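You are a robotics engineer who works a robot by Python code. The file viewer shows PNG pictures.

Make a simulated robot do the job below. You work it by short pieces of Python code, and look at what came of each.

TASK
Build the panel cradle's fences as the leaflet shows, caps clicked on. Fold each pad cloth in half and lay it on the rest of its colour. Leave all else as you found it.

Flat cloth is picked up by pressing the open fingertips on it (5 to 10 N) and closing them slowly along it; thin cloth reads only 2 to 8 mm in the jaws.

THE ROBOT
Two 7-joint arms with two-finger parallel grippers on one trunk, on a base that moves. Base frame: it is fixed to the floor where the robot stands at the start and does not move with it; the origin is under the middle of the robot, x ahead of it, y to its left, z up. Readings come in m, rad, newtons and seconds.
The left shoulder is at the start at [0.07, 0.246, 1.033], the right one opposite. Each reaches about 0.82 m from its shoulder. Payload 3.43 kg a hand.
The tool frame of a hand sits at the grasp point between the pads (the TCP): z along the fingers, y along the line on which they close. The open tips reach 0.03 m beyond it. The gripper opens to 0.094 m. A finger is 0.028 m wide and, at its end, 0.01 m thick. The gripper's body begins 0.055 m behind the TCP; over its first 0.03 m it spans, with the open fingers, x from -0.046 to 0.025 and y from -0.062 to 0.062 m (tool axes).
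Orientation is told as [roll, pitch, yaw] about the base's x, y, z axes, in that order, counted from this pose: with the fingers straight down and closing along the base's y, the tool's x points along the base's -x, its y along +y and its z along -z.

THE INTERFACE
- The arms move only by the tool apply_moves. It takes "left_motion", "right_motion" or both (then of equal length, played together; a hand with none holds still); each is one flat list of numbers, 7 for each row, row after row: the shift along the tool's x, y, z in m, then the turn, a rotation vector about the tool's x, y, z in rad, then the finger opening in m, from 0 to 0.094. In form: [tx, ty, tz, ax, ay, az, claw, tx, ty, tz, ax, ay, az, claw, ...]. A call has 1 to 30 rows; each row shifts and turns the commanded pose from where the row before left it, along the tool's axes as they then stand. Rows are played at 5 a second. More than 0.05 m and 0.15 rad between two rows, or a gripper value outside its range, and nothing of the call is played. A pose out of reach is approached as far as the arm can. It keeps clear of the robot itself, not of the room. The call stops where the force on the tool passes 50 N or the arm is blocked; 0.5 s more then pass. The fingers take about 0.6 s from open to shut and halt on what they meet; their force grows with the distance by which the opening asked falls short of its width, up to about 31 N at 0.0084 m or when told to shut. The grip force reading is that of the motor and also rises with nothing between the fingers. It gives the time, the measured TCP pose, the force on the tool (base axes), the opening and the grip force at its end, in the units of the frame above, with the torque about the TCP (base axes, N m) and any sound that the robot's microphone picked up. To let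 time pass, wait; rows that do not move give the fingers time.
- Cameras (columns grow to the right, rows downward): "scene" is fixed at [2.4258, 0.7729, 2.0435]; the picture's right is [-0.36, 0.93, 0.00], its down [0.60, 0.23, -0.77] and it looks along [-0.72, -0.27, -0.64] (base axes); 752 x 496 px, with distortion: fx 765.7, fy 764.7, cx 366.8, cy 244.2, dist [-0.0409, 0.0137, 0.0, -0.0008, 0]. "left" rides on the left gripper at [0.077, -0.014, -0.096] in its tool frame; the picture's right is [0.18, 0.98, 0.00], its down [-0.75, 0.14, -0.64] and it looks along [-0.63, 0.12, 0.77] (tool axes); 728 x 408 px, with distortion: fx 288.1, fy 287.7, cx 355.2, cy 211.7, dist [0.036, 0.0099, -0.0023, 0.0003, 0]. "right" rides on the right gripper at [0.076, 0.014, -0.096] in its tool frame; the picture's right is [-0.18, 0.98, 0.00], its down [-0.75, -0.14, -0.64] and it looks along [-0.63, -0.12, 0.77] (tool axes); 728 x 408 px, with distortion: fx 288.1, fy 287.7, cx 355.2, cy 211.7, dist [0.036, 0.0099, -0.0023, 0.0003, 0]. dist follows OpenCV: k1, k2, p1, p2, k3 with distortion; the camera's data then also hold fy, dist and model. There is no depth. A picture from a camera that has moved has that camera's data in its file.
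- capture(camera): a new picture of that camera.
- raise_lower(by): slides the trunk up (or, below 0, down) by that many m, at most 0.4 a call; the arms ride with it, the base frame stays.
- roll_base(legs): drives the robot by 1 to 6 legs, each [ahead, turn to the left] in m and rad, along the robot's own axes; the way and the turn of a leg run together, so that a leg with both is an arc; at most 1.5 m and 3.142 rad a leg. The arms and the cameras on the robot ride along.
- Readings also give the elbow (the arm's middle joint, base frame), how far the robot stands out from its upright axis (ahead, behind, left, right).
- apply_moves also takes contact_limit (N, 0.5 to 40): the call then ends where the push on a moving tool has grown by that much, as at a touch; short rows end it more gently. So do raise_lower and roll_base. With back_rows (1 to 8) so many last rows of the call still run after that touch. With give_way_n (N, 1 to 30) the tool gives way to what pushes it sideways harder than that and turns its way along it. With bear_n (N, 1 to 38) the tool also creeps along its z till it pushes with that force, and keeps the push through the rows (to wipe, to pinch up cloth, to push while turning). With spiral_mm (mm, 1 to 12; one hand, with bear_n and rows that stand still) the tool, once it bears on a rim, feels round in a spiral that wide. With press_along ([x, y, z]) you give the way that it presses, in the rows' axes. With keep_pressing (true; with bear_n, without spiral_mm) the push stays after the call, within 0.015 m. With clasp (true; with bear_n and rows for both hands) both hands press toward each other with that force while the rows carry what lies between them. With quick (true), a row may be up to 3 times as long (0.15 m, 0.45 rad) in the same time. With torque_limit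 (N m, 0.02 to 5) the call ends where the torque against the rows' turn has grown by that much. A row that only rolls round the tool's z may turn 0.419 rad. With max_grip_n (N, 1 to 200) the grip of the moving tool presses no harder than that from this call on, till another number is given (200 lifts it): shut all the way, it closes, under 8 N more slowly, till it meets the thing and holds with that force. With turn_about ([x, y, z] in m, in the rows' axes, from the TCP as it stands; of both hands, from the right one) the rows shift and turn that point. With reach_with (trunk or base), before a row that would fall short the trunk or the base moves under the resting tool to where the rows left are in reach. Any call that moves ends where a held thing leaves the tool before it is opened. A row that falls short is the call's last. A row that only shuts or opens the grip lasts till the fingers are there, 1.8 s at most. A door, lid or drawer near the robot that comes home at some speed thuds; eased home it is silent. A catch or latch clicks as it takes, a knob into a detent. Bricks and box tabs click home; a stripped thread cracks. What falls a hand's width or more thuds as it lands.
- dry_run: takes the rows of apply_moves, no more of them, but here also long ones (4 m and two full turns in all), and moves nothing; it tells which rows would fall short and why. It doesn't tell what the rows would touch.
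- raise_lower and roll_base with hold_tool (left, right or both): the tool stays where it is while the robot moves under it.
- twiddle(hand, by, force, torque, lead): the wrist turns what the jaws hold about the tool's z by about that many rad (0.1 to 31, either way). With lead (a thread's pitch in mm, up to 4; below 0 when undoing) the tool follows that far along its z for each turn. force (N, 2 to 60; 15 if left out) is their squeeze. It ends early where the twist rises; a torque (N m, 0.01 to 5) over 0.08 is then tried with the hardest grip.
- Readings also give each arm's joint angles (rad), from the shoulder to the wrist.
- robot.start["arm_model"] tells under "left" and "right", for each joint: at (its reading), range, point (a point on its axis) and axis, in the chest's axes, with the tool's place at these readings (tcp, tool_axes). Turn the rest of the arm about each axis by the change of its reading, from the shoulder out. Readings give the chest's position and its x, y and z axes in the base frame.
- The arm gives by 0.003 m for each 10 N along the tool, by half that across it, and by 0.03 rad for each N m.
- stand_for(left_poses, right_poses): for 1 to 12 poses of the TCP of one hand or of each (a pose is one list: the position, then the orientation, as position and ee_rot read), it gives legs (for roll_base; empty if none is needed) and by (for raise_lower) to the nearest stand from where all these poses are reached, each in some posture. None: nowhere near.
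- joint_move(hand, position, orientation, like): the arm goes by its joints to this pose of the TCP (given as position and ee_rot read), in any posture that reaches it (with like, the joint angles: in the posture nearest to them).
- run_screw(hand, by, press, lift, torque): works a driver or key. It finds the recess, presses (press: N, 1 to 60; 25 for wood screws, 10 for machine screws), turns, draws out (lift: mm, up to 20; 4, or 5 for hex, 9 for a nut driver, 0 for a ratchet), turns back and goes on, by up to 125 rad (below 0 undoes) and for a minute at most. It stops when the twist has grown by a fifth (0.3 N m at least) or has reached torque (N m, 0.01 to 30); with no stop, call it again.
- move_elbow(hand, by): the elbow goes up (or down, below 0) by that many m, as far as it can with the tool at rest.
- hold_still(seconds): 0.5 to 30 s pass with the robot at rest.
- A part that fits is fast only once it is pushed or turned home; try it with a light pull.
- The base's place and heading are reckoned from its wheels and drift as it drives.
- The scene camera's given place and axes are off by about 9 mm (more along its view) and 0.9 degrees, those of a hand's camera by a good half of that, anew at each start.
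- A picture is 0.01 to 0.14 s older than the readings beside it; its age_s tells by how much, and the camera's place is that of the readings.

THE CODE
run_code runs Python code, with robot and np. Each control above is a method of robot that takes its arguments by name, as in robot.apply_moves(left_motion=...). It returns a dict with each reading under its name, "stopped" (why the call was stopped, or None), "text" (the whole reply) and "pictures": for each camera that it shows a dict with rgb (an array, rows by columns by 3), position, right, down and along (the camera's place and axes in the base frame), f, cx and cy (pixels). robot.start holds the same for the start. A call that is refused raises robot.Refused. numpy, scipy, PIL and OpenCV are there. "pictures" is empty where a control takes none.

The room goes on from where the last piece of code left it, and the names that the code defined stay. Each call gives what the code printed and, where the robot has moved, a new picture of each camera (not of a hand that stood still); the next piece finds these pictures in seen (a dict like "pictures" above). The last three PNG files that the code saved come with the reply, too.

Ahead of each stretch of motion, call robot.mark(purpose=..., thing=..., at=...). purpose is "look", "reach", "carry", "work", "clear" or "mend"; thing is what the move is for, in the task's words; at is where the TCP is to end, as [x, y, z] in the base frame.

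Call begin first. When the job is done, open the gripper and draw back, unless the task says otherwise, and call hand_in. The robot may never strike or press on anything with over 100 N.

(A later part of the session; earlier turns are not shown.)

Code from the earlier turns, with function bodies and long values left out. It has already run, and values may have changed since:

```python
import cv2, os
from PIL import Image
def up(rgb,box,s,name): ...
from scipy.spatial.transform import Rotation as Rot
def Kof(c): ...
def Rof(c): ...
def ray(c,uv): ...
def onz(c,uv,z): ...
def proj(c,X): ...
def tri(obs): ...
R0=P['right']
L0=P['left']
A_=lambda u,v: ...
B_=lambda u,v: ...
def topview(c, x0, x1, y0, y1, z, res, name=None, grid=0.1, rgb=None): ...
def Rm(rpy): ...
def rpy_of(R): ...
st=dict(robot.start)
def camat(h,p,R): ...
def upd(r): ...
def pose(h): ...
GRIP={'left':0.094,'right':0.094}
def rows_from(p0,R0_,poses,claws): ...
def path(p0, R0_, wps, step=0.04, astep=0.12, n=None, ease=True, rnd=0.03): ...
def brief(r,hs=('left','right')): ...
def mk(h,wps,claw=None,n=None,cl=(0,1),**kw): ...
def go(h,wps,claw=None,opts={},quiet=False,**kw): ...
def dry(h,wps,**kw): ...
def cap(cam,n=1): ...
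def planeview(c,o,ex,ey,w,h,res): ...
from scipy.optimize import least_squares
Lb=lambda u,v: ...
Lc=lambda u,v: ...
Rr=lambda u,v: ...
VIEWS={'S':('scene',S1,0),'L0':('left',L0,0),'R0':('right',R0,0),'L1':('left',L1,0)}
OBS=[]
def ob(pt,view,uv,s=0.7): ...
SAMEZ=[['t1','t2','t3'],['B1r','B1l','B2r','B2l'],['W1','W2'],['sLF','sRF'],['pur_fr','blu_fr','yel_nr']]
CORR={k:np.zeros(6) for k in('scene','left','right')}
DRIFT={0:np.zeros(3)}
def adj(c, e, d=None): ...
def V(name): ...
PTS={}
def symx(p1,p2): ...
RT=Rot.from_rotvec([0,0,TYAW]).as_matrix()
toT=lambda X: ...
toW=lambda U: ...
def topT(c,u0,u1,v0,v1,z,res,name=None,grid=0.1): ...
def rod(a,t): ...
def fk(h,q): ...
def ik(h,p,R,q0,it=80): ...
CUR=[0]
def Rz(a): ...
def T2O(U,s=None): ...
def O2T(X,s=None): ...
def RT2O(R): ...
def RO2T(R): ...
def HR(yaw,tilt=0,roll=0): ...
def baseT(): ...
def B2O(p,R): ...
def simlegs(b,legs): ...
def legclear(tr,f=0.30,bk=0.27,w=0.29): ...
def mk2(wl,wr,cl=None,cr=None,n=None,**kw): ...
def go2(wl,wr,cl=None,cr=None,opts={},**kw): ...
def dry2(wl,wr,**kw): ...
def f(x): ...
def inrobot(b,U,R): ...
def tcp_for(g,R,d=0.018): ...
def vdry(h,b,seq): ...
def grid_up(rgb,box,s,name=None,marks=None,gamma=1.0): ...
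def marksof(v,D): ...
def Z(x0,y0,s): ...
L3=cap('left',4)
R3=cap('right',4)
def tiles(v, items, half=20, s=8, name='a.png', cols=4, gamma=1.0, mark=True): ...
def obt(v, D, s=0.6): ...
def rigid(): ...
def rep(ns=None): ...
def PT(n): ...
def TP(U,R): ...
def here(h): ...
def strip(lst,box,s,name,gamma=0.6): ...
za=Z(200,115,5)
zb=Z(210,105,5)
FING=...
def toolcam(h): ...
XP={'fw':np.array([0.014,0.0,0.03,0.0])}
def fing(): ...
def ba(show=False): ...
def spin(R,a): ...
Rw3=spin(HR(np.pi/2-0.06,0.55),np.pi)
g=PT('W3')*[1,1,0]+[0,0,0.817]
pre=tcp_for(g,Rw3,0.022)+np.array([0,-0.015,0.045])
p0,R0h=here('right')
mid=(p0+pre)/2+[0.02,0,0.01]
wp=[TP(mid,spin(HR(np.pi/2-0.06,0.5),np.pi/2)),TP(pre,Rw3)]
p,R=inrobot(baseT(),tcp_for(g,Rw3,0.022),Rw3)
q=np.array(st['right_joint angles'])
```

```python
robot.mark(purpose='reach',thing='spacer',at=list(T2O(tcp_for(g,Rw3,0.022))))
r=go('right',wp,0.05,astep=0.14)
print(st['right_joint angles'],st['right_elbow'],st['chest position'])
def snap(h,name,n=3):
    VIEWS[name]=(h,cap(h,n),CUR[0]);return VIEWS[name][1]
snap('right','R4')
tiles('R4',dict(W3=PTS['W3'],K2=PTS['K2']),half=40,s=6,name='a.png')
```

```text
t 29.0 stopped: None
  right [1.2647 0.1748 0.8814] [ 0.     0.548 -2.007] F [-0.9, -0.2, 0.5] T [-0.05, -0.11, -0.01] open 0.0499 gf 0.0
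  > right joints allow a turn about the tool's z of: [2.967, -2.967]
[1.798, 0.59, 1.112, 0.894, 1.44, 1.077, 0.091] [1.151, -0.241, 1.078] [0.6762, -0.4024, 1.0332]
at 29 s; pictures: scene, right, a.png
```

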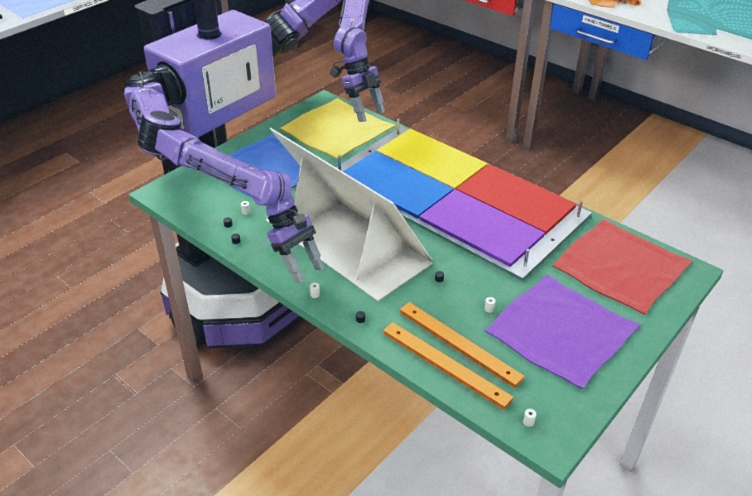

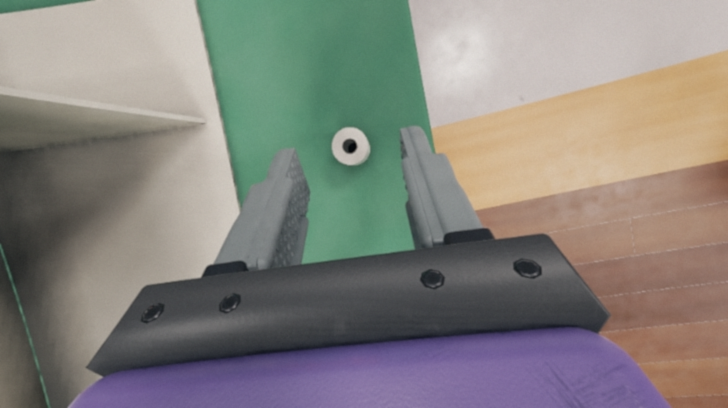

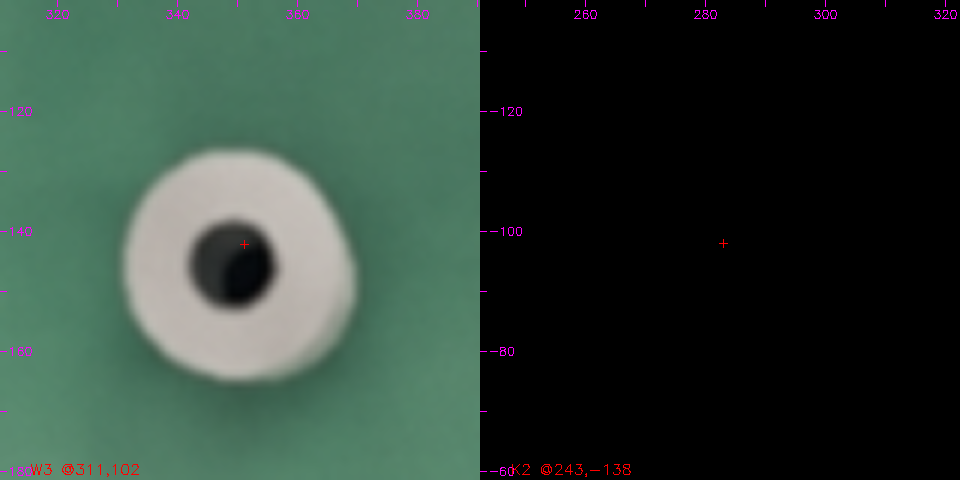

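```python
def blob(c,p,half=14,dark=True,chan=None):
    rgb=c['rgb'];x0=int(round(p[0]))-half;y0=int(round(p[1]))-half
    g=rgb[y0:y0+2*half,x0:x0+2*half].astype('f4');g=g.mean(2) if chan is None else g[...,chan]
    g=cv2.resize(g,None,fx=6,fy=6,interpolation=cv2.INTER_CUBIC)
    cen=g[half*6-12:half*6+12,half*6-12:half*6+12]
    lo=np.median(cen);hi=np.percentile(g,85) if dark else np.percentile(g,15)
    m=((g<(lo+hi)/2) if dark else (g>(lo+hi)/2)).astype('u1')
    n,lab=cv2.connectedComponents(m);k=lab[half*6,half*6]
    cs,_=cv2.findContours((lab==k).astype('u1'),0,1);e=cv2.fitEllipse(max(cs,key=len))
    return np.array(Z(x0,y0,6)(*e[0])),np.array(e[1])/6
uv,ax=blob(V('R4'),(349,145.5));print(uv,ax)
ob('W3','R4',uv,0.3);ba();rep(['W3','sRF','sRN','t1'])
c=V('R4');print('hole dia',ax/288*((PTS['W3']-c['position'])@c['along']))
Wt=toT(onz(c,uv,PTS['W3'][2]));print(Wt)
g=Wt-[0,0,0.008]
robot.mark(purpose='reach',thing='spacer',at=list(T2O(tcp_for(g,Rw3,0.022))))
r=go('right',[TP(tcp_for(g,Rw3,0.022)+[0,0,0.02],Rw3),TP(tcp_for(g,Rw3,0.022),Rw3)],0.04,step=0.015,rnd=0.008)
print(here('right')[0]-tcp_for(g,Rw3,0.022))
snap('right','R5')
tiles('R5',dict(W3=PTS['W3']),half=60,s=6,name='a.png')
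```

```text
[349.3666 145.7749] [14.1368 14.3691]
cost 25.1 {'fw': array([0.0136, 0.001 , 0.03  , 0.0001])}
{'scene': array([-0.0004, -0.001 , -0.0104, -0.0075,  0.0058,  0.0022]), 'left': array([ 0.0036,  0.0009, -0.0048, -0.0013, -0.0019,  0.0044]), 'right': array([ 0.0009,  0.0048, -0.0019,  0.0007,  0.0064,  0.0086])} [-0.0112 -0.0087  0.0119]
W3 [ 0.7239 -0.0124  0.8266] [('R3', [0.3, -0.2]), ('S', [0.1, -0.3]), ('R4', [0.2, -0.1])]
sRF [ 0.3258 -0.3039  0.8627] [('L1', [-0.3, 0.1]), ('R0', [-0.6, 2.3]), ('R2', [-0.3, 0.4]), ('L3', [0.2, 0.1]), ('S', [-0.2, 0.0])]
sRN [ 0.0637 -0.3043  0.8629] [('L3', [-0.2, -0.3]), ('S', [0.5, -0.2])]
t1 [ 0.0008 -0.6753  0.7969] [('S', [0.4, 0.3]), ('R0', [0.1, 0.3]), ('L2', [0.5, 0.1])]
hole dia [0.0086 0.0087]
[ 0.7238 -0.0124  0.8266]
t 30.4 stopped: None
  right [1.2678 0.1889 0.8376] [ 0.     0.548 -2.005] F [-0.2, 0.9, 1.3] T [-0.21, -0.01, -0.03] open 0.04 gf 0.0
  > right joints allow a turn about the tool's z of: [2.967, -2.967]
[-0.0004  0.0002  0.0003]
at 30 s; pictures: scene, right, a.png
```

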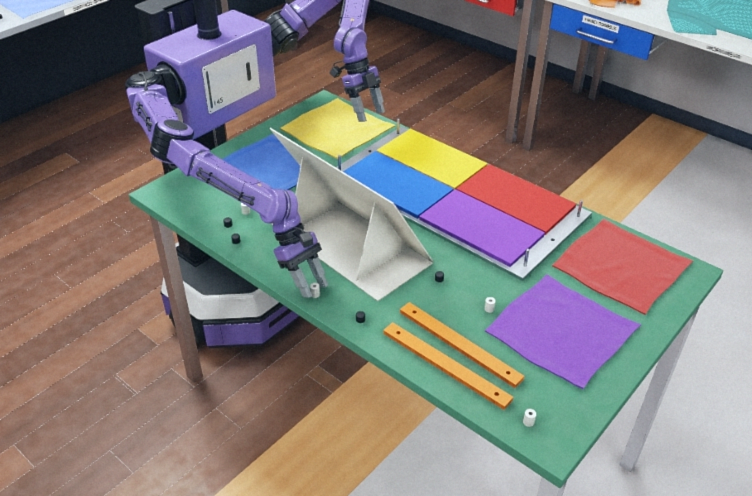

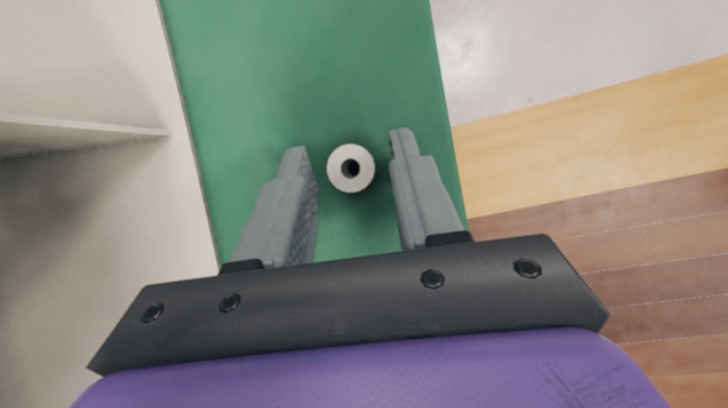

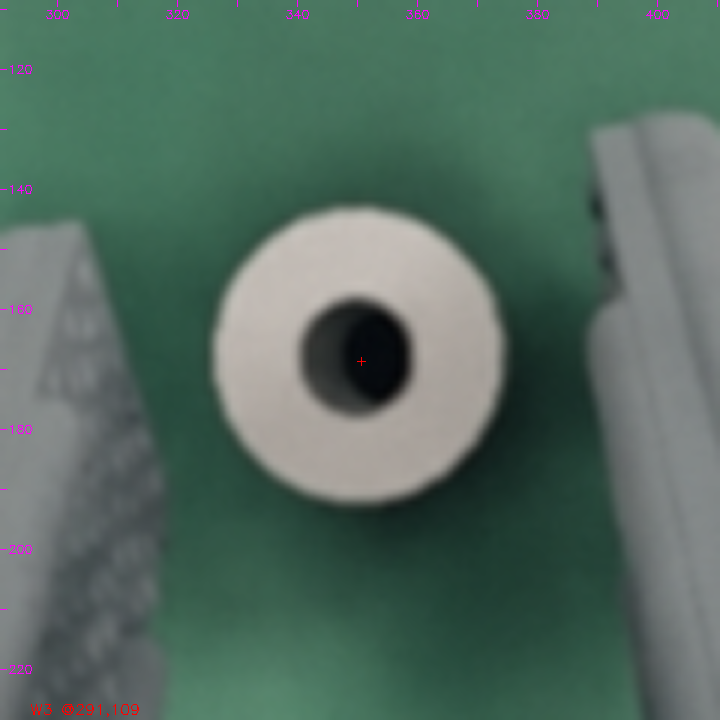

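```python
uv,ax=blob(V('R5'),(350,168),half=20);ob('W3','R5',uv,0.3);print(uv,ax)
def grip(h,o,n=1,**opts):
    r=upd(robot.apply_moves(**{h+'_motion':[0,0,0,0,0,0,float(o)]*n},**opts));GRIP[h]=o;brief(r,(h,));return r
robot.mark(purpose='reach',thing='spacer',at=list(pose('right')[0]))
grip('right',0.0)
snap('right','R6')
uv6,ax=blob(V('R6'),(350,168),half=20);print(uv6,ax)
ba();rep(['W3','sRF','sRN'])
def intool(h,c,uv,z):
    X=toT(onz(c,uv,z));p,R=here(h);return R.T@(X-p)
top_r=intool('right',V('R6'),uv6,PTS['W3'][2]);ax_r=here('right')[1].T@np.array([0,0,1.]);print(top_r,ax_r)
tiles('R6',dict(W3=PTS['W3']),half=60,s=6,name='a.png')
```

```text
[350.1142 168.0471] [18.5054 18.9846]
t 31.0 stopped: None
  right [1.2678 0.189  0.8371] [-0.002  0.548 -1.998] F [-0.5, 0.6, 0.9] T [-0.14, -0.04, -0.05] open 0.0203 gf 31.3
  > right joints allow a turn about the tool's z of: [2.967, -2.967]
[348.9162 168.4545] [18.9676 19.5623]
cost 25.6 {'fw': array([0.0136, 0.001 , 0.03  , 0.0001])}
{'scene': array([-0.0004, -0.0008, -0.0106, -0.0074,  0.0058,  0.0022]), 'left': array([ 0.0036,  0.001 , -0.0048, -0.001 , -0.0017,  0.0045]), 'right': array([ 0.0009,  0.0049, -0.0019,  0.0012,  0.0064,  0.0085])} [-0.0112 -0.0085  0.0117]
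W3 [ 0.7238 -0.0123  0.8263] [('R3', [0.4, -0.2]), ('S', [0.1, -0.3]), ('R4', [-0.0, -0.4]), ('R5', [0.4, 0.3])]
sRF [ 0.3258 -0.3039  0.8626] [('L1', [-0.3, 0.1]), ('R0', [-0.6, 2.4]), ('R2', [-0.3, 0.4]), ('L3', [0.2, 0.1]), ('S', [-0.2, 0.0])]
sRN [ 0.0636 -0.3043  0.8628] [('L3', [-0.2, -0.3]), ('S', [0.5, -0.3])]
[ 0.0044 -0.0003  0.0153] [ 0.521  -0.0017 -0.8536]
at 31 s; pictures: scene, right, a.png
```

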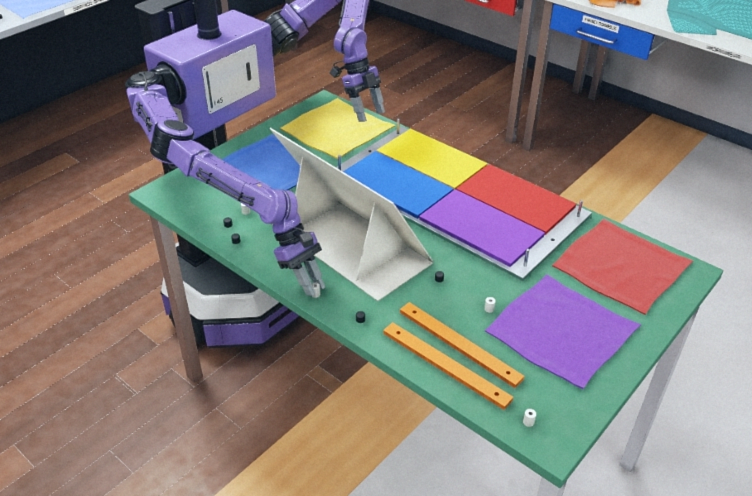

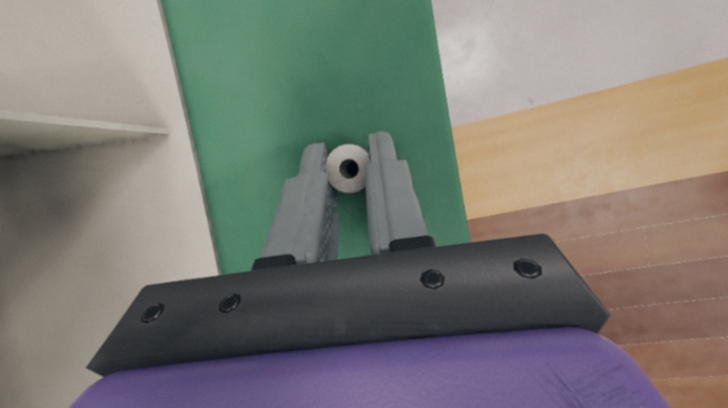

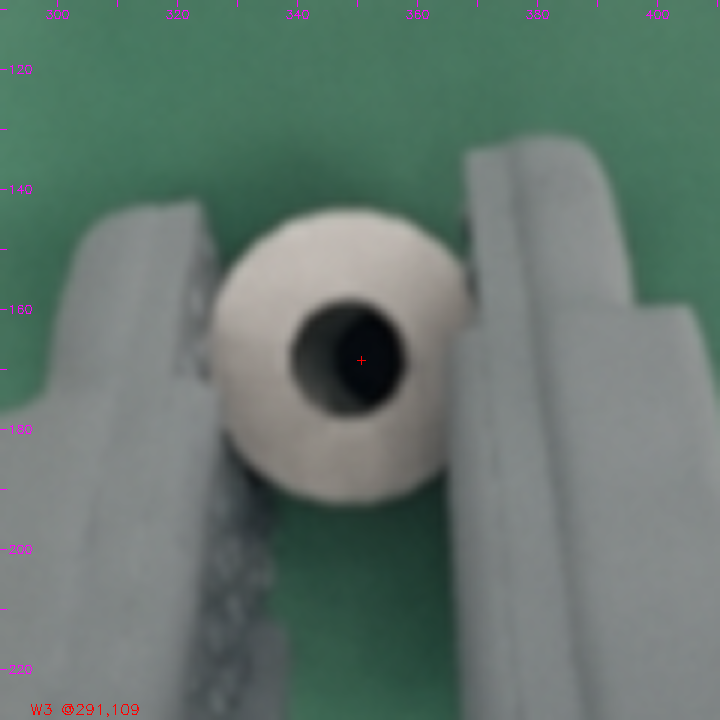

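```python
def upright(R,ax):
    # least turn of R that makes the held part's axis vertical
    a=R@ax;w=np.cross(a,[0,0,1.]);return Rot.from_rotvec(w).as_matrix()@R
def hdir(yaw): return np.array([np.cos(yaw),np.sin(yaw),0])
ysf=np.pi/2+0.5
Rsf=upright(spin(HR(ysf,0.55),np.pi),ax_r)
sT=PT('sRF');pre_sf=sT+[0,0,0.042]-0.022*hdir(ysf)-Rsf@top_r
p0,R0h=here('right')
wr=[TP(p0+[0,-0.01,0.05],R0h),TP([0.735,-0.25,0.91],spin(HR(np.pi/2,0.35),np.pi)),TP([0.69,-0.41,0.915],spin(HR(np.pi/2+0.2,0.1),np.pi)),TP([0.55,-0.435,0.92],spin(HR(np.pi/2+0.4,0.15),np.pi)),TP([0.42,-0.40,0.92],spin(HR(ysf,0.4),np.pi)),TP(pre_sf,Rsf)]
Rl_w=spin(HR(np.pi/2+0.1,0.5),np.pi)
pl_w=tcp_for(PT('sRN')+[0,-0.03,0.06],Rl_w,0.022)
pl0,Rl0=here('left')
wl=[TP((pl0+pl_w)/2+[-0.03,0,0.01],spin(HR(np.pi/2,0.45),np.pi/2)),TP(pl_w,Rl_w)]
print(pre_sf,pl_w)
r=dry2(wl,wr,astep=0.14)
```

```text
[ 0.3422 -0.3333  0.9154] [ 0.0647 -0.3448  0.9421]
23 rows; every row is in reach
at 31 s; pictures: scene
```

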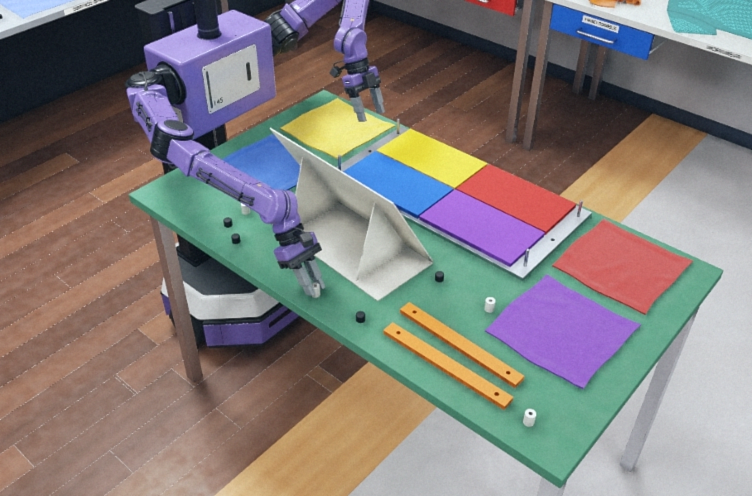

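```python
from scipy.spatial import cKDTree
Sc=V('S')
lb=dict(bl=toT(onz(Sc,A_(1250,770),.80)),bbl=toT(onz(Sc,A_(1032,920),.80)),bbr=toT(onz(Sc,A_(585,600),.80)),tl=toT(onz(Sc,A_(1093,530),1.057)),tr=toT(onz(Sc,A_(602,233),1.057)))
lb['br']=lb['bl']+lb['bbr']-lb['bbl'];print(lb)
g_=np.linspace(0,1,40);SP=[]
for a in g_:
    for b in g_:
        SP.append(lb['bl']+(lb['br']-lb['bl'])*a+(lb['tl']-lb['bl'])*b)
        for s in(0.2,0.8):
            if a+b<=1:SP.append(lb['bl']+(lb['br']-lb['bl'])*s+(lb['bbl']-lb['bl'])*a+(lb['tl']-lb['bl'])*b*0.9)
STAND=cKDTree(np.array(SP))
def handpts(h,o=0.094):
    P_=[(sx*0.014,sy*(o/2+0.012),z,0.002) for sx in(-1,1) for sy in(-1,1) for z in(0.03,0.0,-0.04)]
    P_+=[(x,y,z,0.002) for x in(-0.046,0,0.025) for y in(-0.062,0,0.062) for z in(-0.055,-0.085,-0.11)]
    P_+=[(0.080,-0.014 if h=='left' else 0.014,-0.105,0.03),(0,0,-0.14,0.045),(0,0,-0.19,0.07)]
    return np.array(P_)
def clear(h,wps,o=0.05,**kw):
    p,R=pose(h);H=handpts(h,o);out=[]
    for q,Q in path(p,R,wps,**kw):
        X=O2T(q)+H[:,:3]@RO2T(Q).T;d=STAND.query(X)[0]-H[:,3];out.append(round(float(d.min()),3))
    return out
cl=clear('right',wr,0.02,n=23);print(cl)
if min(cl)>0.025:
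    robot.mark(purpose='carry',thing='spacer',at=list(T2O(pre_sf)))
    r=go2(wl,wr,0.05,None,astep=0.14)
    print(st['right_elbow'],st['left_joint angles'],st['right_joint angles'])
    snap('right','R7');snap('left','L7')
    tiles('R7',dict(sRF=PTS['sRF'],held=uv6),half=40,s=8,name='a.png');tiles('L7',dict(sRN=PTS['sRN'],scR=PTS['scR']),half=40,s=8,name='b.png')
```

```text
{'bl': array([0.4534, 0.1267, 0.8   ]), 'bbl': array([0.6422, 0.112 , 0.8   ]), 'bbr': array([ 0.6089, -0.3041,  0.8   ]), 'tl': array([0.5945, 0.1105, 1.057 ]), 'tr': array([ 0.5617, -0.3087,  1.057 ]), 'br': array([ 0.4201, -0.2894,  0.8   ])}
[0.077, 0.074, 0.078, 0.084, 0.08, 0.088, 0.095, 0.099, 0.102, 0.097, 0.103, 0.104, 0.08, 0.051, 0.034, 0.033, 0.046, 0.065, 0.074, 0.075, 0.079, 0.085, 0.087]
t 36.2 stopped: None
  left [0.5383 0.1303 0.9422] [ 0.     0.496 -1.847] F [0.3, 0.1, -1.0] T [0.08, 0.02, 0.04] open 0.0499 gf 0.0
  right [0.8007 0.0403 0.9134] [ 0.     0.55  -1.449] F [-0.7, 0.6, 0.5] T [-0.16, -0.1, -0.04] open 0.0203 gf 31.2
  > left joints allow a turn about the tool's z of: [1.222, -4.712]
  > right joints allow a turn about the tool's z of: [3.84, -4.014]
[1.093, -0.2219, 1.162] [2.621, 1.497, 0.766, 2.328, -1.241, -1.674, -1.717] [2.082, 0.365, 1.246, 2.0, 1.093, 1.208, 0.901]
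at 36 s; pictures: scene, right, left, a.png, b.png
```

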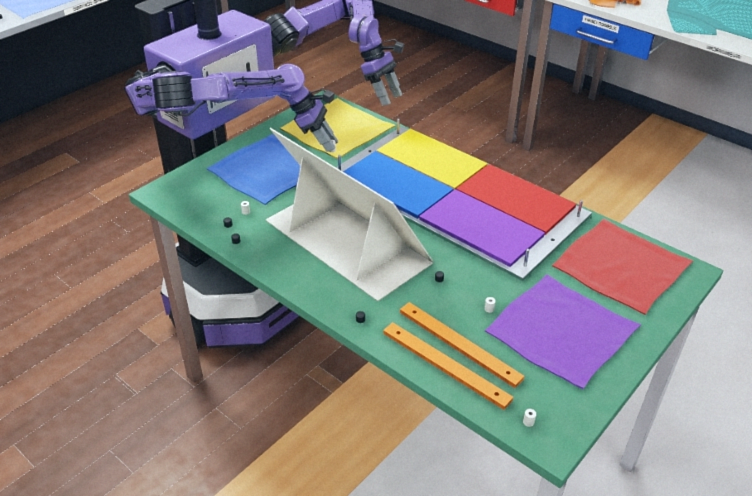

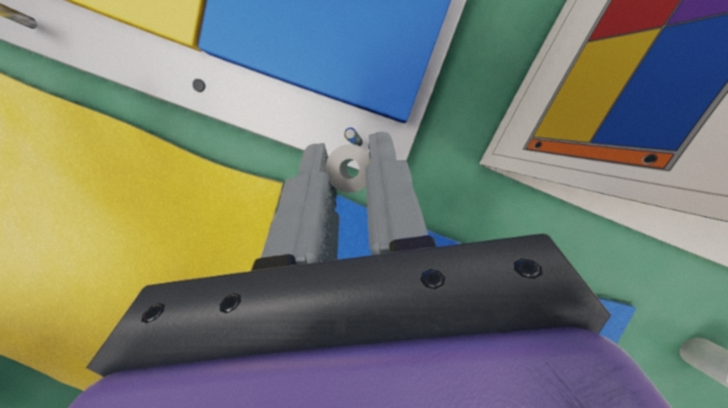

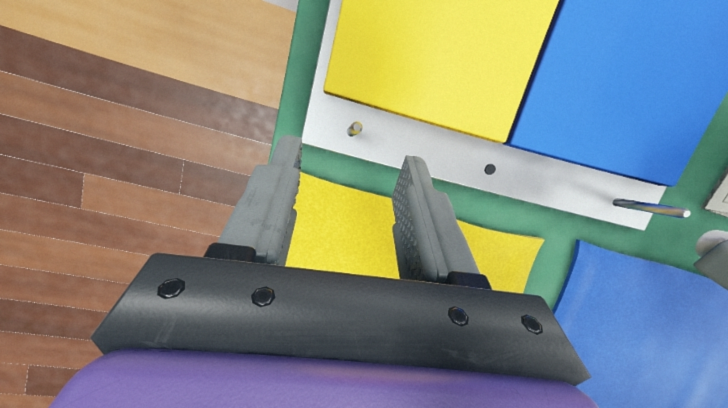

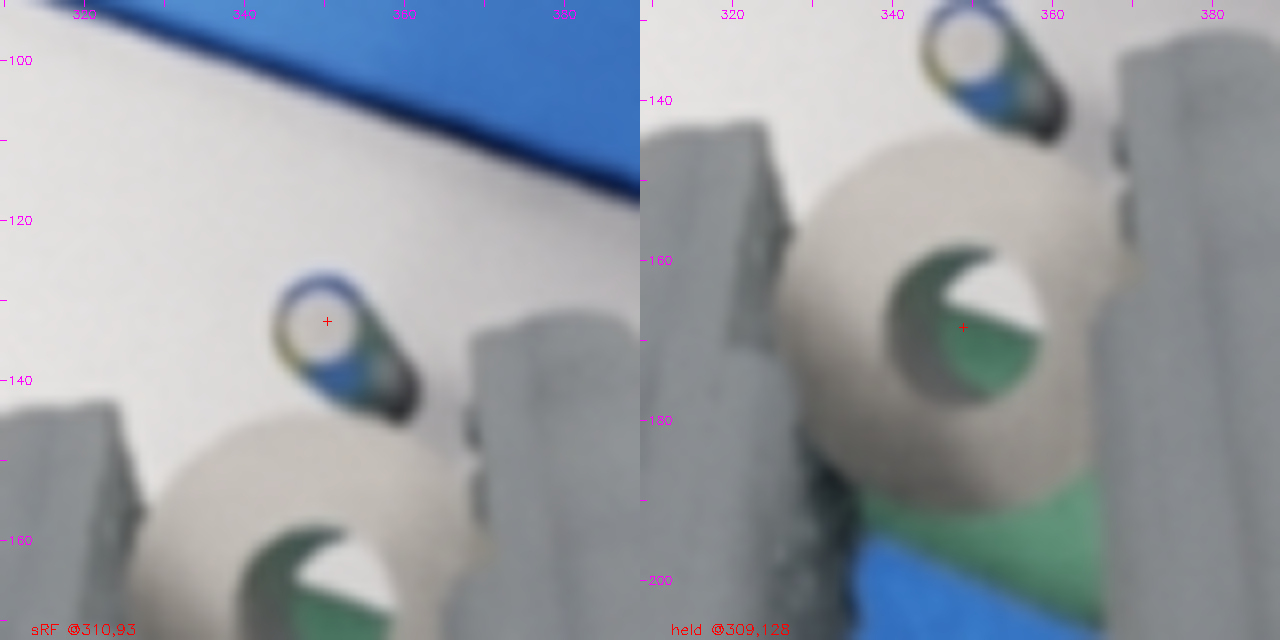

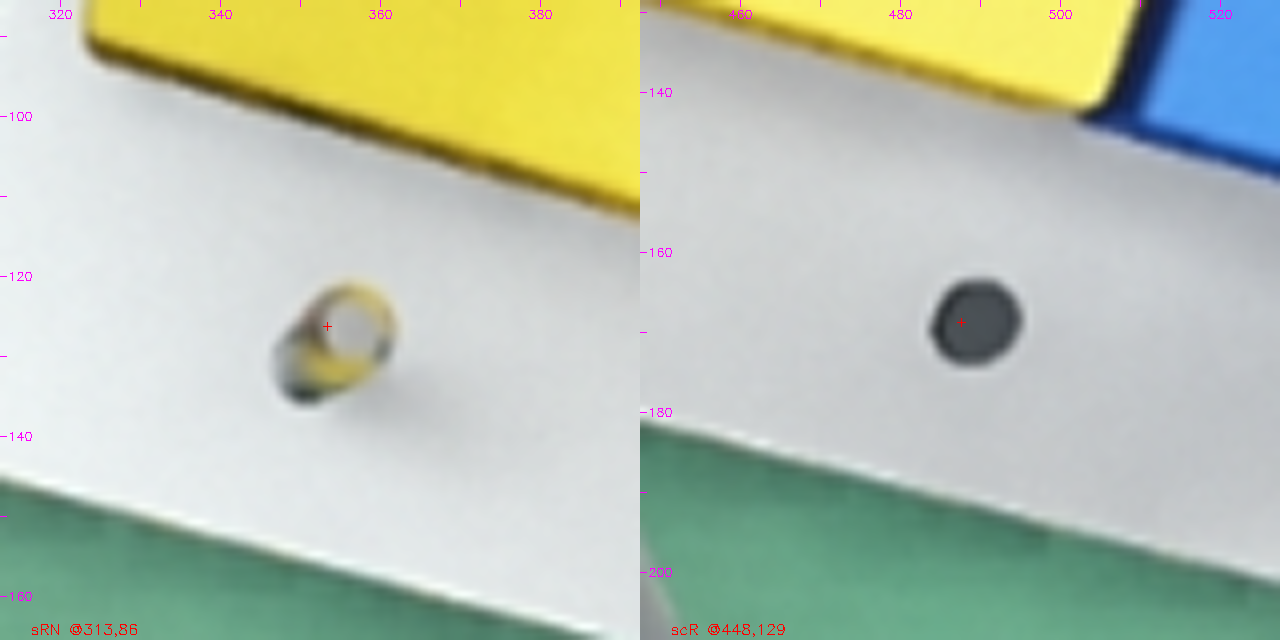

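```python
obt('R7',dict(sRF=(321,325)),0.3);obt('L7',dict(sRN=(353,326),scR=(978,321)),0.3)
uv,_=blob(V('R7'),(199,86));ob('scR','R7',uv,0.3)
tiles('L7',dict(sRF=PTS['sRF']),half=20,s=8,name='b.png')
ba();rep(['sRF','sRN','scR'])
def intool_pt(h,t):
    p,R=here(h);return p+R@t
def worldpt(h,t): return toW(intool_pt(h,t))
bot_r=top_r-0.030*ax_r
print('pred top,bottom',proj(V('R7'),[worldpt('right',top_r),worldpt('right',bot_r)]))
S_=toT(onz(V('R7'),Z(310,93,8)(321,325),PTS['sRF'][2]));print(S_)
tgt=S_+[0,0,0.005]-Rsf@bot_r
robot.mark(purpose='carry',thing='spacer',at=list(T2O(tgt-[0,0,0.052])))
go('right',[TP(tgt,Rsf)],step=0.012)
print(intool_pt('right',bot_r)-S_)
snap('right','R8')
tiles('R8',dict(sRF=toW(S_),bot=worldpt('right',bot_r)),half=20,s=14,name='a.png')
```

```text
cost 35.7 {'fw': array([0.0136, 0.001 , 0.0302, 0.0001])}
{'scene': array([-0.0029, -0.0008, -0.0089, -0.0074,  0.0063,  0.0036]), 'left': array([ 0.0039,  0.0007, -0.0042, -0.0019, -0.0047,  0.0045]), 'right': array([ 0.0011,  0.005 , -0.002 ,  0.0022,  0.0049,  0.0091])} [-0.0115 -0.008   0.0101]
sRF [ 0.3258 -0.3047  0.8627] [('L1', [-0.5, 0.1]), ('R0', [-0.2, 2.8]), ('R2', [-0.1, 0.6]), ('L3', [0.2, 0.1]), ('S', [-0.1, -0.1]), ('R7', [0.4, -0.1])]
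sRN [ 0.0654 -0.3043  0.8631] [('L3', [-1.8, -0.2]), ('S', [0.4, -0.2]), ('L7', [-0.4, 0.2])]
scR [ 0.1959 -0.3043  0.8109] [('L2', [-0.2, -0.6]), ('S', [-0.1, 0.5]), ('L3', [-1.2, -0.8]), ('L7', [-0.4, 0.2]), ('R7', [-0.5, -0.4])]
pred top,bottom [[349.281  168.7763]
 [355.2328 168.3416]]
[ 0.3256 -0.3049  0.8627]
t 37.1 stopped: None
  right [0.7972 0.0611 0.9083] [ 0.     0.552 -1.442] F [-0.6, 1.5, 0.4] T [-0.22, -0.11, -0.01] open 0.0203 gf 30.9
  > right joints allow a turn about the tool's z of: [3.665, -4.014]
[-0.0004  0.0002  0.0049]
at 37 s; pictures: scene, right, b.png, a.png
```

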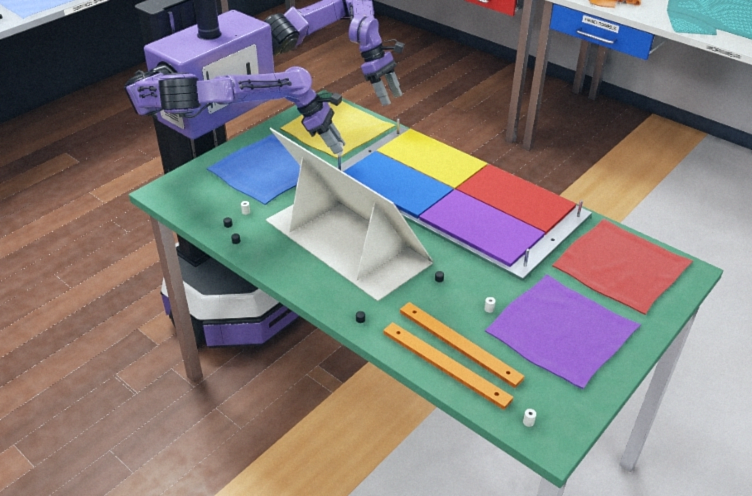

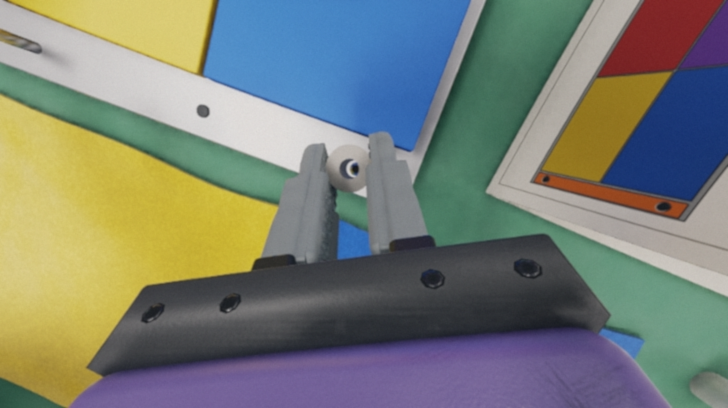

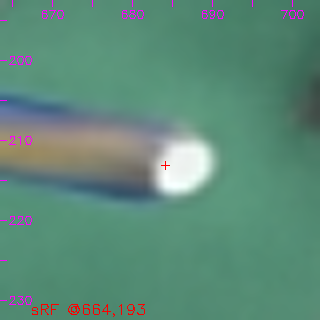

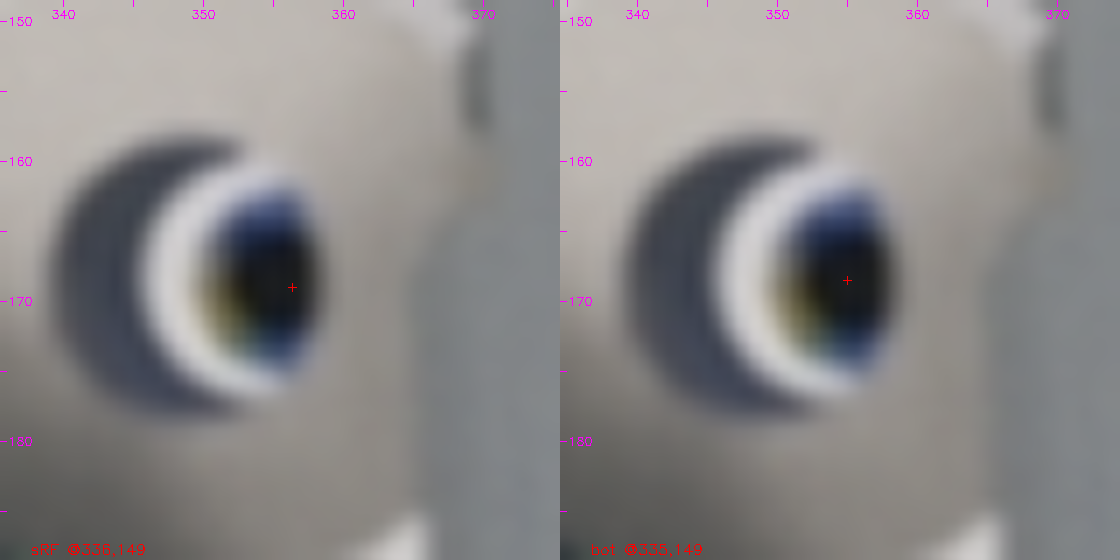

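```python
obt('L7',dict(sRF=(184,166)),0.5)
def rel(h,ds,claw=None,quiet=False,**opts):
    # ds: list of table-frame steps
    p,R=here(h);c=GRIP[h] if claw is None else claw;rows=[]
    for d in ds: rows+=[float(x) for x in R.T@np.array(d,float)]+[0,0,0,float(c)]
    r=upd(robot.apply_moves(**{h+'_motion':rows},**opts));GRIP[h]=c
    if not quiet:brief(r,(h,))
    return r
def camdirs(v):
    c=V(v);a=np.array(c['right'])@RT;b=np.array(c['down'])@RT;a[2]=b[2]=0;return a/np.linalg.norm(a),b/np.linalg.norm(b)
cr,cd=camdirs('R8')
robot.mark(purpose='carry',thing='spacer',at=list(T2O(here('right')[0]-[0,0,0.057])))
r=rel('right',[0.0006*cr+[0,0,-0.003]]+[[0,0,-0.005]]*11,contact_limit=6)
print(intool_pt('right',bot_r),intool_pt('right',bot_r)-S_)
```

```text
t 40.0 stopped: None
  right [0.7977 0.0615 0.8503] [ 0.     0.552 -1.442] F [-1.2, 0.7, 0.9] T [-0.22, -0.17, -0.05] open 0.0203 gf 31.1
  > right joints allow a turn about the tool's z of: [3.491, -4.189]
[ 0.3255 -0.3041  0.8096] [-0.0001  0.0008 -0.0531]
at 40 s; pictures: scene, right
```

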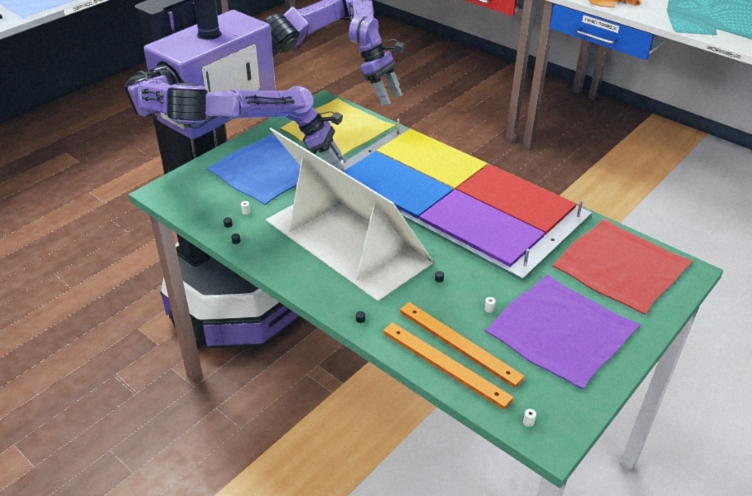

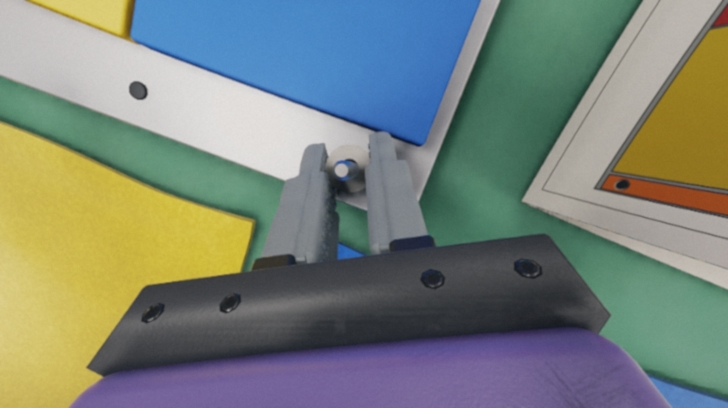

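```python
robot.mark(purpose='clear',thing='spacer',at=list(T2O(here('right')[0]+[0,0,0.06])))
rel('right',[[0,0,0]],claw=0.04,quiet=True)
rel('right',[[0,0,0.02],[0,0,0.035]])
snap('right','R9',2)
p0,R0h=here('right');pl0,Rl0=here('left')
y4=np.pi/2-0.8;Rw4=spin(HR(y4,0.5),np.pi)
g4=PT('W4')-[0,0,0.008]
pre4=tcp_for(g4,Rw4,0.022)+[0,0,0.05]-0.012*hdir(y4)
wr=[TP([0.42,-0.41,0.92],spin(HR(ysf,0.35),np.pi)),TP([0.55,-0.44,0.925],spin(HR(np.pi/2+0.3,0.1),np.pi)),TP([0.72,-0.44,0.94],spin(HR(np.pi/2,0.1),np.pi)),TP([0.88,-0.42,0.95],spin(HR(np.pi/2-0.3,0.2),np.pi))]
wl=[TP([0.2,-0.38,0.94],spin(HR(np.pi/2-0.15,0.35),np.pi)),TP([0.42,-0.43,0.92],spin(HR(np.pi/2-0.6,0.4),np.pi)),TP([0.54,-0.42,0.90],Rw4),TP(pre4,Rw4)]
print(clear('right',wr,0.04),clear('left',wl+[TP(tcp_for(g4,Rw4,0.022),Rw4)],0.05))
r=dry2(wl,wr)
r=dry2(wl+[TP(tcp_for(g4,Rw4,0.022),Rw4)],wr)
```

```text
t 41.5 stopped: None
  right [0.7977 0.062  0.905 ] [ 0.     0.552 -1.442] F [-1.0, 1.2, -0.4] T [-0.15, -0.15, -0.06] open 0.0403 gf 0.0
  > right joints allow a turn about the tool's z of: [3.665, -3.84]
[0.079, 0.072, 0.073, 0.08, 0.077, 0.052, 0.035, 0.039, 0.061, 0.096, 0.136, 0.165, 0.192, 0.223, 0.257, 0.275] [0.322, 0.29, 0.258, 0.228, 0.199, 0.173, 0.151, 0.136, 0.129, 0.11, 0.091, 0.073, 0.061, 0.052, 0.053, 0.064, 0.068]
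16 rows; every row is in reach
17 rows; every row is in reach
at 42 s; pictures: scene, right
```

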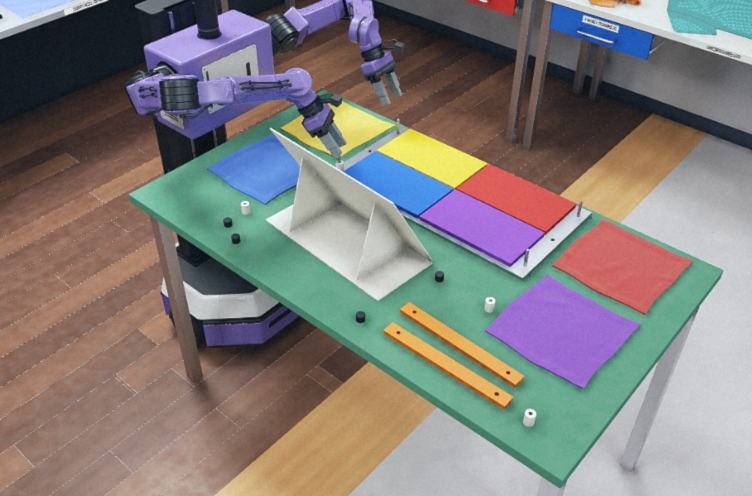

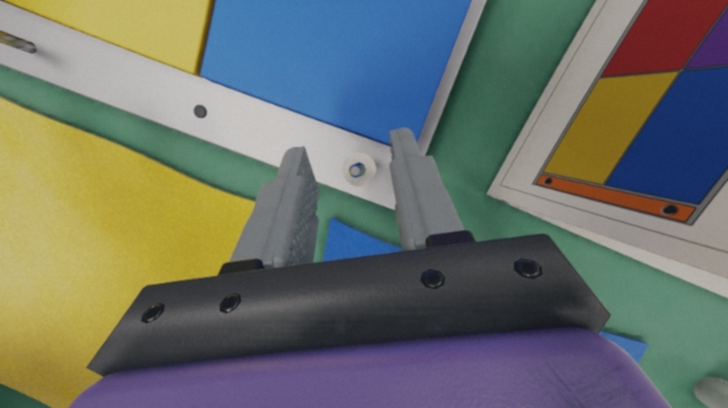

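```python
robot.mark(purpose='reach',thing='spacer',at=list(T2O(tcp_for(g4,Rw4,0.022))))
r=go2(wl,wr,0.05,0.05)
print(st['left_elbow'],st['left_joint angles'],st['right_joint angles'])
snap('left','L10')
tiles('L10',dict(W4=PTS['W4'],K4=PTS['K4'],K3=PTS['K3']),half=36,s=6,name='a.png')
```

```text
t 45.3 stopped: None
  left [ 1.0261 -0.1066  0.8872] [-0.002  0.501 -2.742] F [0.1, 0.4, -0.6] T [-0.01, -0.04, 0.0] open 0.0499 gf 0.1
  right [ 1.2707 -0.2353  0.9508] [ 0.     0.194 -2.239] F [-0.7, 0.5, 0.5] T [-0.07, -0.07, -0.02] open 0.0502 gf 0.0
  > left joints allow a turn about the tool's z of: [1.222, -2.094]
  > right joints allow a turn about the tool's z of: [3.665, -2.793]
[0.6379, -0.041, 1.153] [2.044, -0.18, 1.281, 1.581, -1.244, -1.073, -1.826] [2.477, 1.869, 1.126, 2.073, 0.52, 2.438, -0.421]
at 45 s; pictures: scene, right, left, a.png
```

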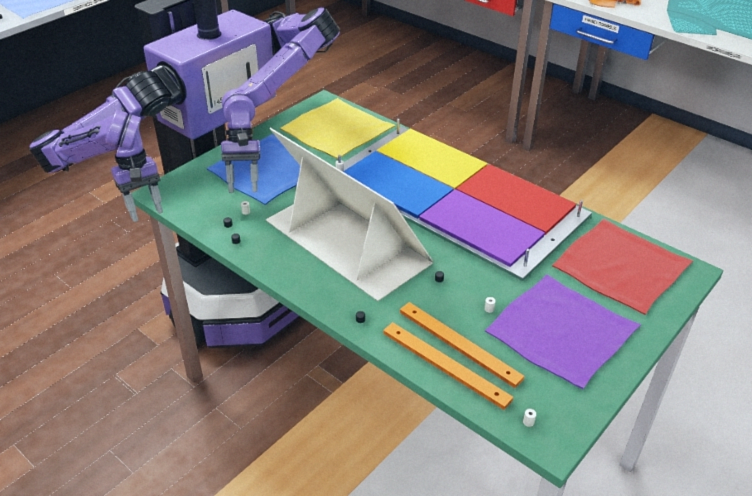

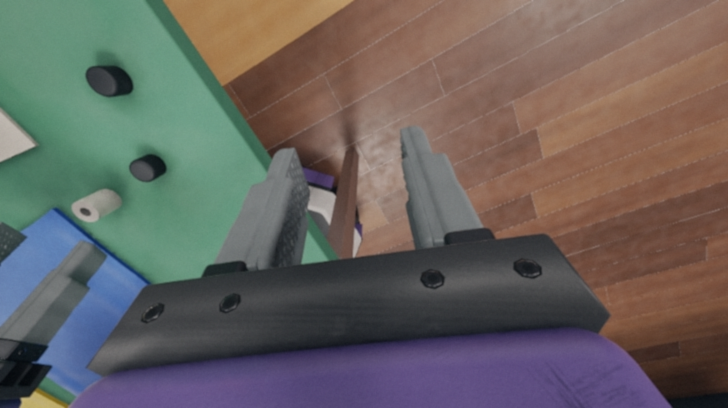

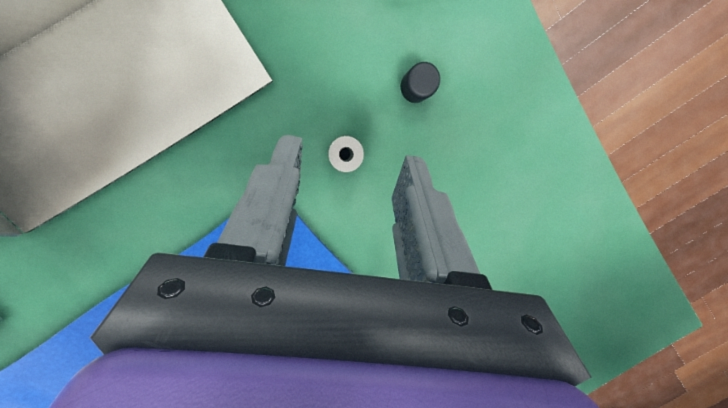

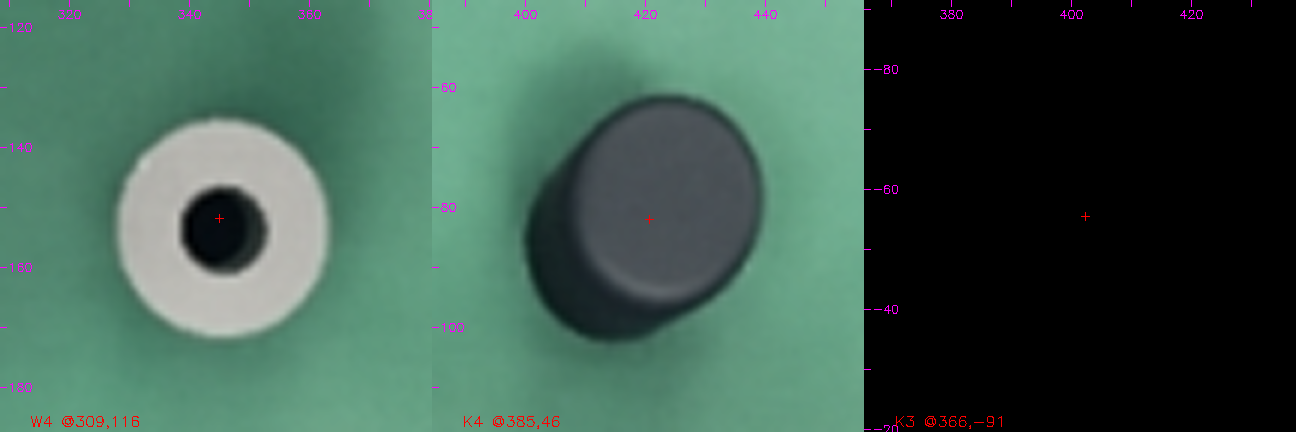

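```python
snap('right','R10',2)
uv,ax=blob(V('L10'),(346,154));ob('W4','L10',uv,0.3);obt('L10',dict(K4=(666,198)),0.5)
uvr,_=blob(V('R10'),(85,211),half=7);ob('W4','R10',uvr,0.5);print(uvr)
ba();rep(['W4','K4','sRN'])
ZW=PTS['W4'][2]
def take_spacer(h,view,uv,R,z):
    Wt=toT(onz(V(view),uv,z));t=tcp_for(Wt-[0,0,0.008],R,0.022)
    robot.mark(purpose='reach',thing='spacer',at=list(T2O(t)))
    go(h,[TP(t+[0,0,0.02],R),TP(t,R)],0.04,step=0.018,rnd=0.008,quiet=True)
    print(here(h)[0]-t)
    grip(h,0.0)
    snap(h,view+'g');c=V(view+'g');uv2,ax=blob(c,proj(c,toW(Wt))[0],half=20)
    top=intool(h,c,uv2,z);a=here(h)[1].T@np.array([0,0,1.]);print(uv2,ax,top,a)
    return top,a,uv2
top_l,ax_l,uvl=take_spacer('left','L10',uv,Rw4,ZW)
bot_l=top_l-0.03*ax_l
ysn=np.pi/2+0.1
Rsn=upright(spin(HR(ysn,0.5),np.pi),ax_l)
pre_sn=PT('sRN')+[0,0,0.012]-0.022*hdir(ysn)-Rsn@bot_l
p0,R0h=here('left')
wl=[TP(p0+[-0.01,-0.01,0.05],R0h),TP([0.50,-0.42,0.92],R0h),TP([0.35,-0.40,0.93],spin(HR(np.pi/2-0.4,0.45),np.pi)),TP([0.15,-0.36,0.925],Rsn),TP(pre_sn,Rsn)]
print(clear('left',wl,0.02));r=dry('left',wl+[TP(pre_sn+[0,0.022,-0.065],Rsn)])
```

```text
[ 84.8514 211.3158]
cost 38.6 {'fw': array([0.0136, 0.001 , 0.0302, 0.0001])}
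{'scene': array([-0.0027, -0.0024, -0.0092, -0.0079,  0.0062,  0.0039]), 'left': array([ 0.004 ,  0.0006, -0.0044, -0.0025, -0.0049,  0.0044]), 'right': array([ 0.0009,  0.005 , -0.0019,  0.0019,  0.006 ,  0.0097])} [-0.0117 -0.0075  0.0097]
W4 [ 0.6199 -0.3728  0.8277] [('L2', [0.5, -0.1]), ('S', [-0.3, -0.3]), ('L10', [-0.3, -0.0]), ('R10', [0.4, -0.2])]
K4 [ 0.689  -0.3657  0.8154] [('L2', [-0.9, 1.1]), ('S', [-0.5, 0.2]), ('L10', [-0.3, 0.0])]
sRN [ 0.0653 -0.3042  0.8633] [('L3', [-1.7, -0.2]), ('S', [0.5, -0.2]), ('L7', [-0.4, 0.2])]
[-0.0001  0.001   0.0002]
t 47.2 stopped: None
  left [ 1.0365 -0.101   0.8389] [-0.003  0.503 -2.74 ] F [0.1, 0.4, -0.7] T [0.0, 0.0, 0.0] open 0.0203 gf 31.5
  > left joints allow a turn about the tool's z of: [1.222, -2.094]
[350.7594 179.9417] [18.2998 19.6148] [0.0034 0.0014 0.0146] [ 0.4821 -0.0026 -0.8761]
[0.064, 0.051, 0.045, 0.056, 0.074, 0.084, 0.096, 0.111, 0.127, 0.148, 0.174, 0.202, 0.233, 0.264, 0.295, 0.321, 0.334]
18 rows; every row is in reach
at 47 s; pictures: scene, left
```

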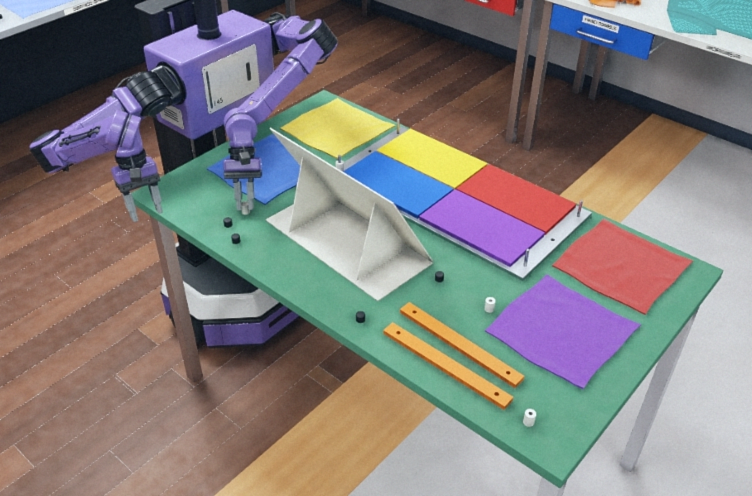

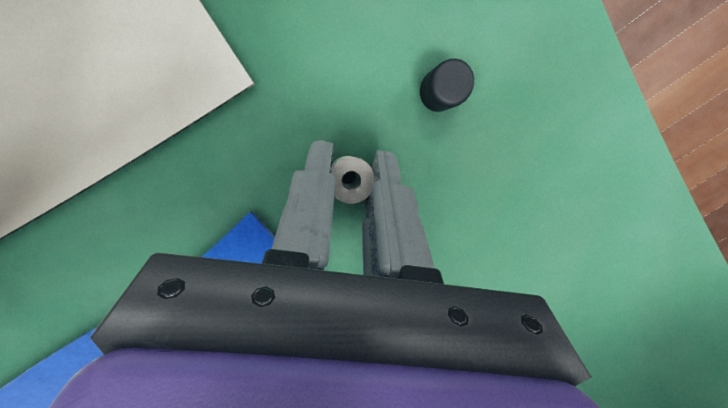

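```python
S_=toT(onz(V('L7'),Z(313,86,8)(353,326),PTS['sRN'][2]))
bot_l0=bot_l*[1,0.5,1]
tgt=S_+[0,0,0.007]-Rsn@bot_l0
wl=wl[:-1]+[TP(tgt+[0.01,-0.004,0.008],Rsn),TP(tgt,Rsn)]
robot.mark(purpose='carry',thing='spacer',at=list(T2O(tgt-[0,0,0.06])))
go('left',wl,rnd=0.02)
print(intool_pt('left',bot_l)-S_)
snap('left','L11')
tiles('L11',dict(stud=toW(S_),bot=worldpt('left',bot_l),top=worldpt('left',top_l)),half=16,s=14,name='a.png')
```

```text
t 51.2 stopped: None
  left [0.551  0.1593 0.9115] [-0.002  0.503 -1.847] F [0.5, 0.4, -1.2] T [0.07, 0.04, 0.06] open 0.0203 gf 31.2
  > left joints allow a turn about the tool's z of: [1.222, -4.712]
[0.0008 0.0016 0.007 ]
at 51 s; pictures: scene, left, a.png
```

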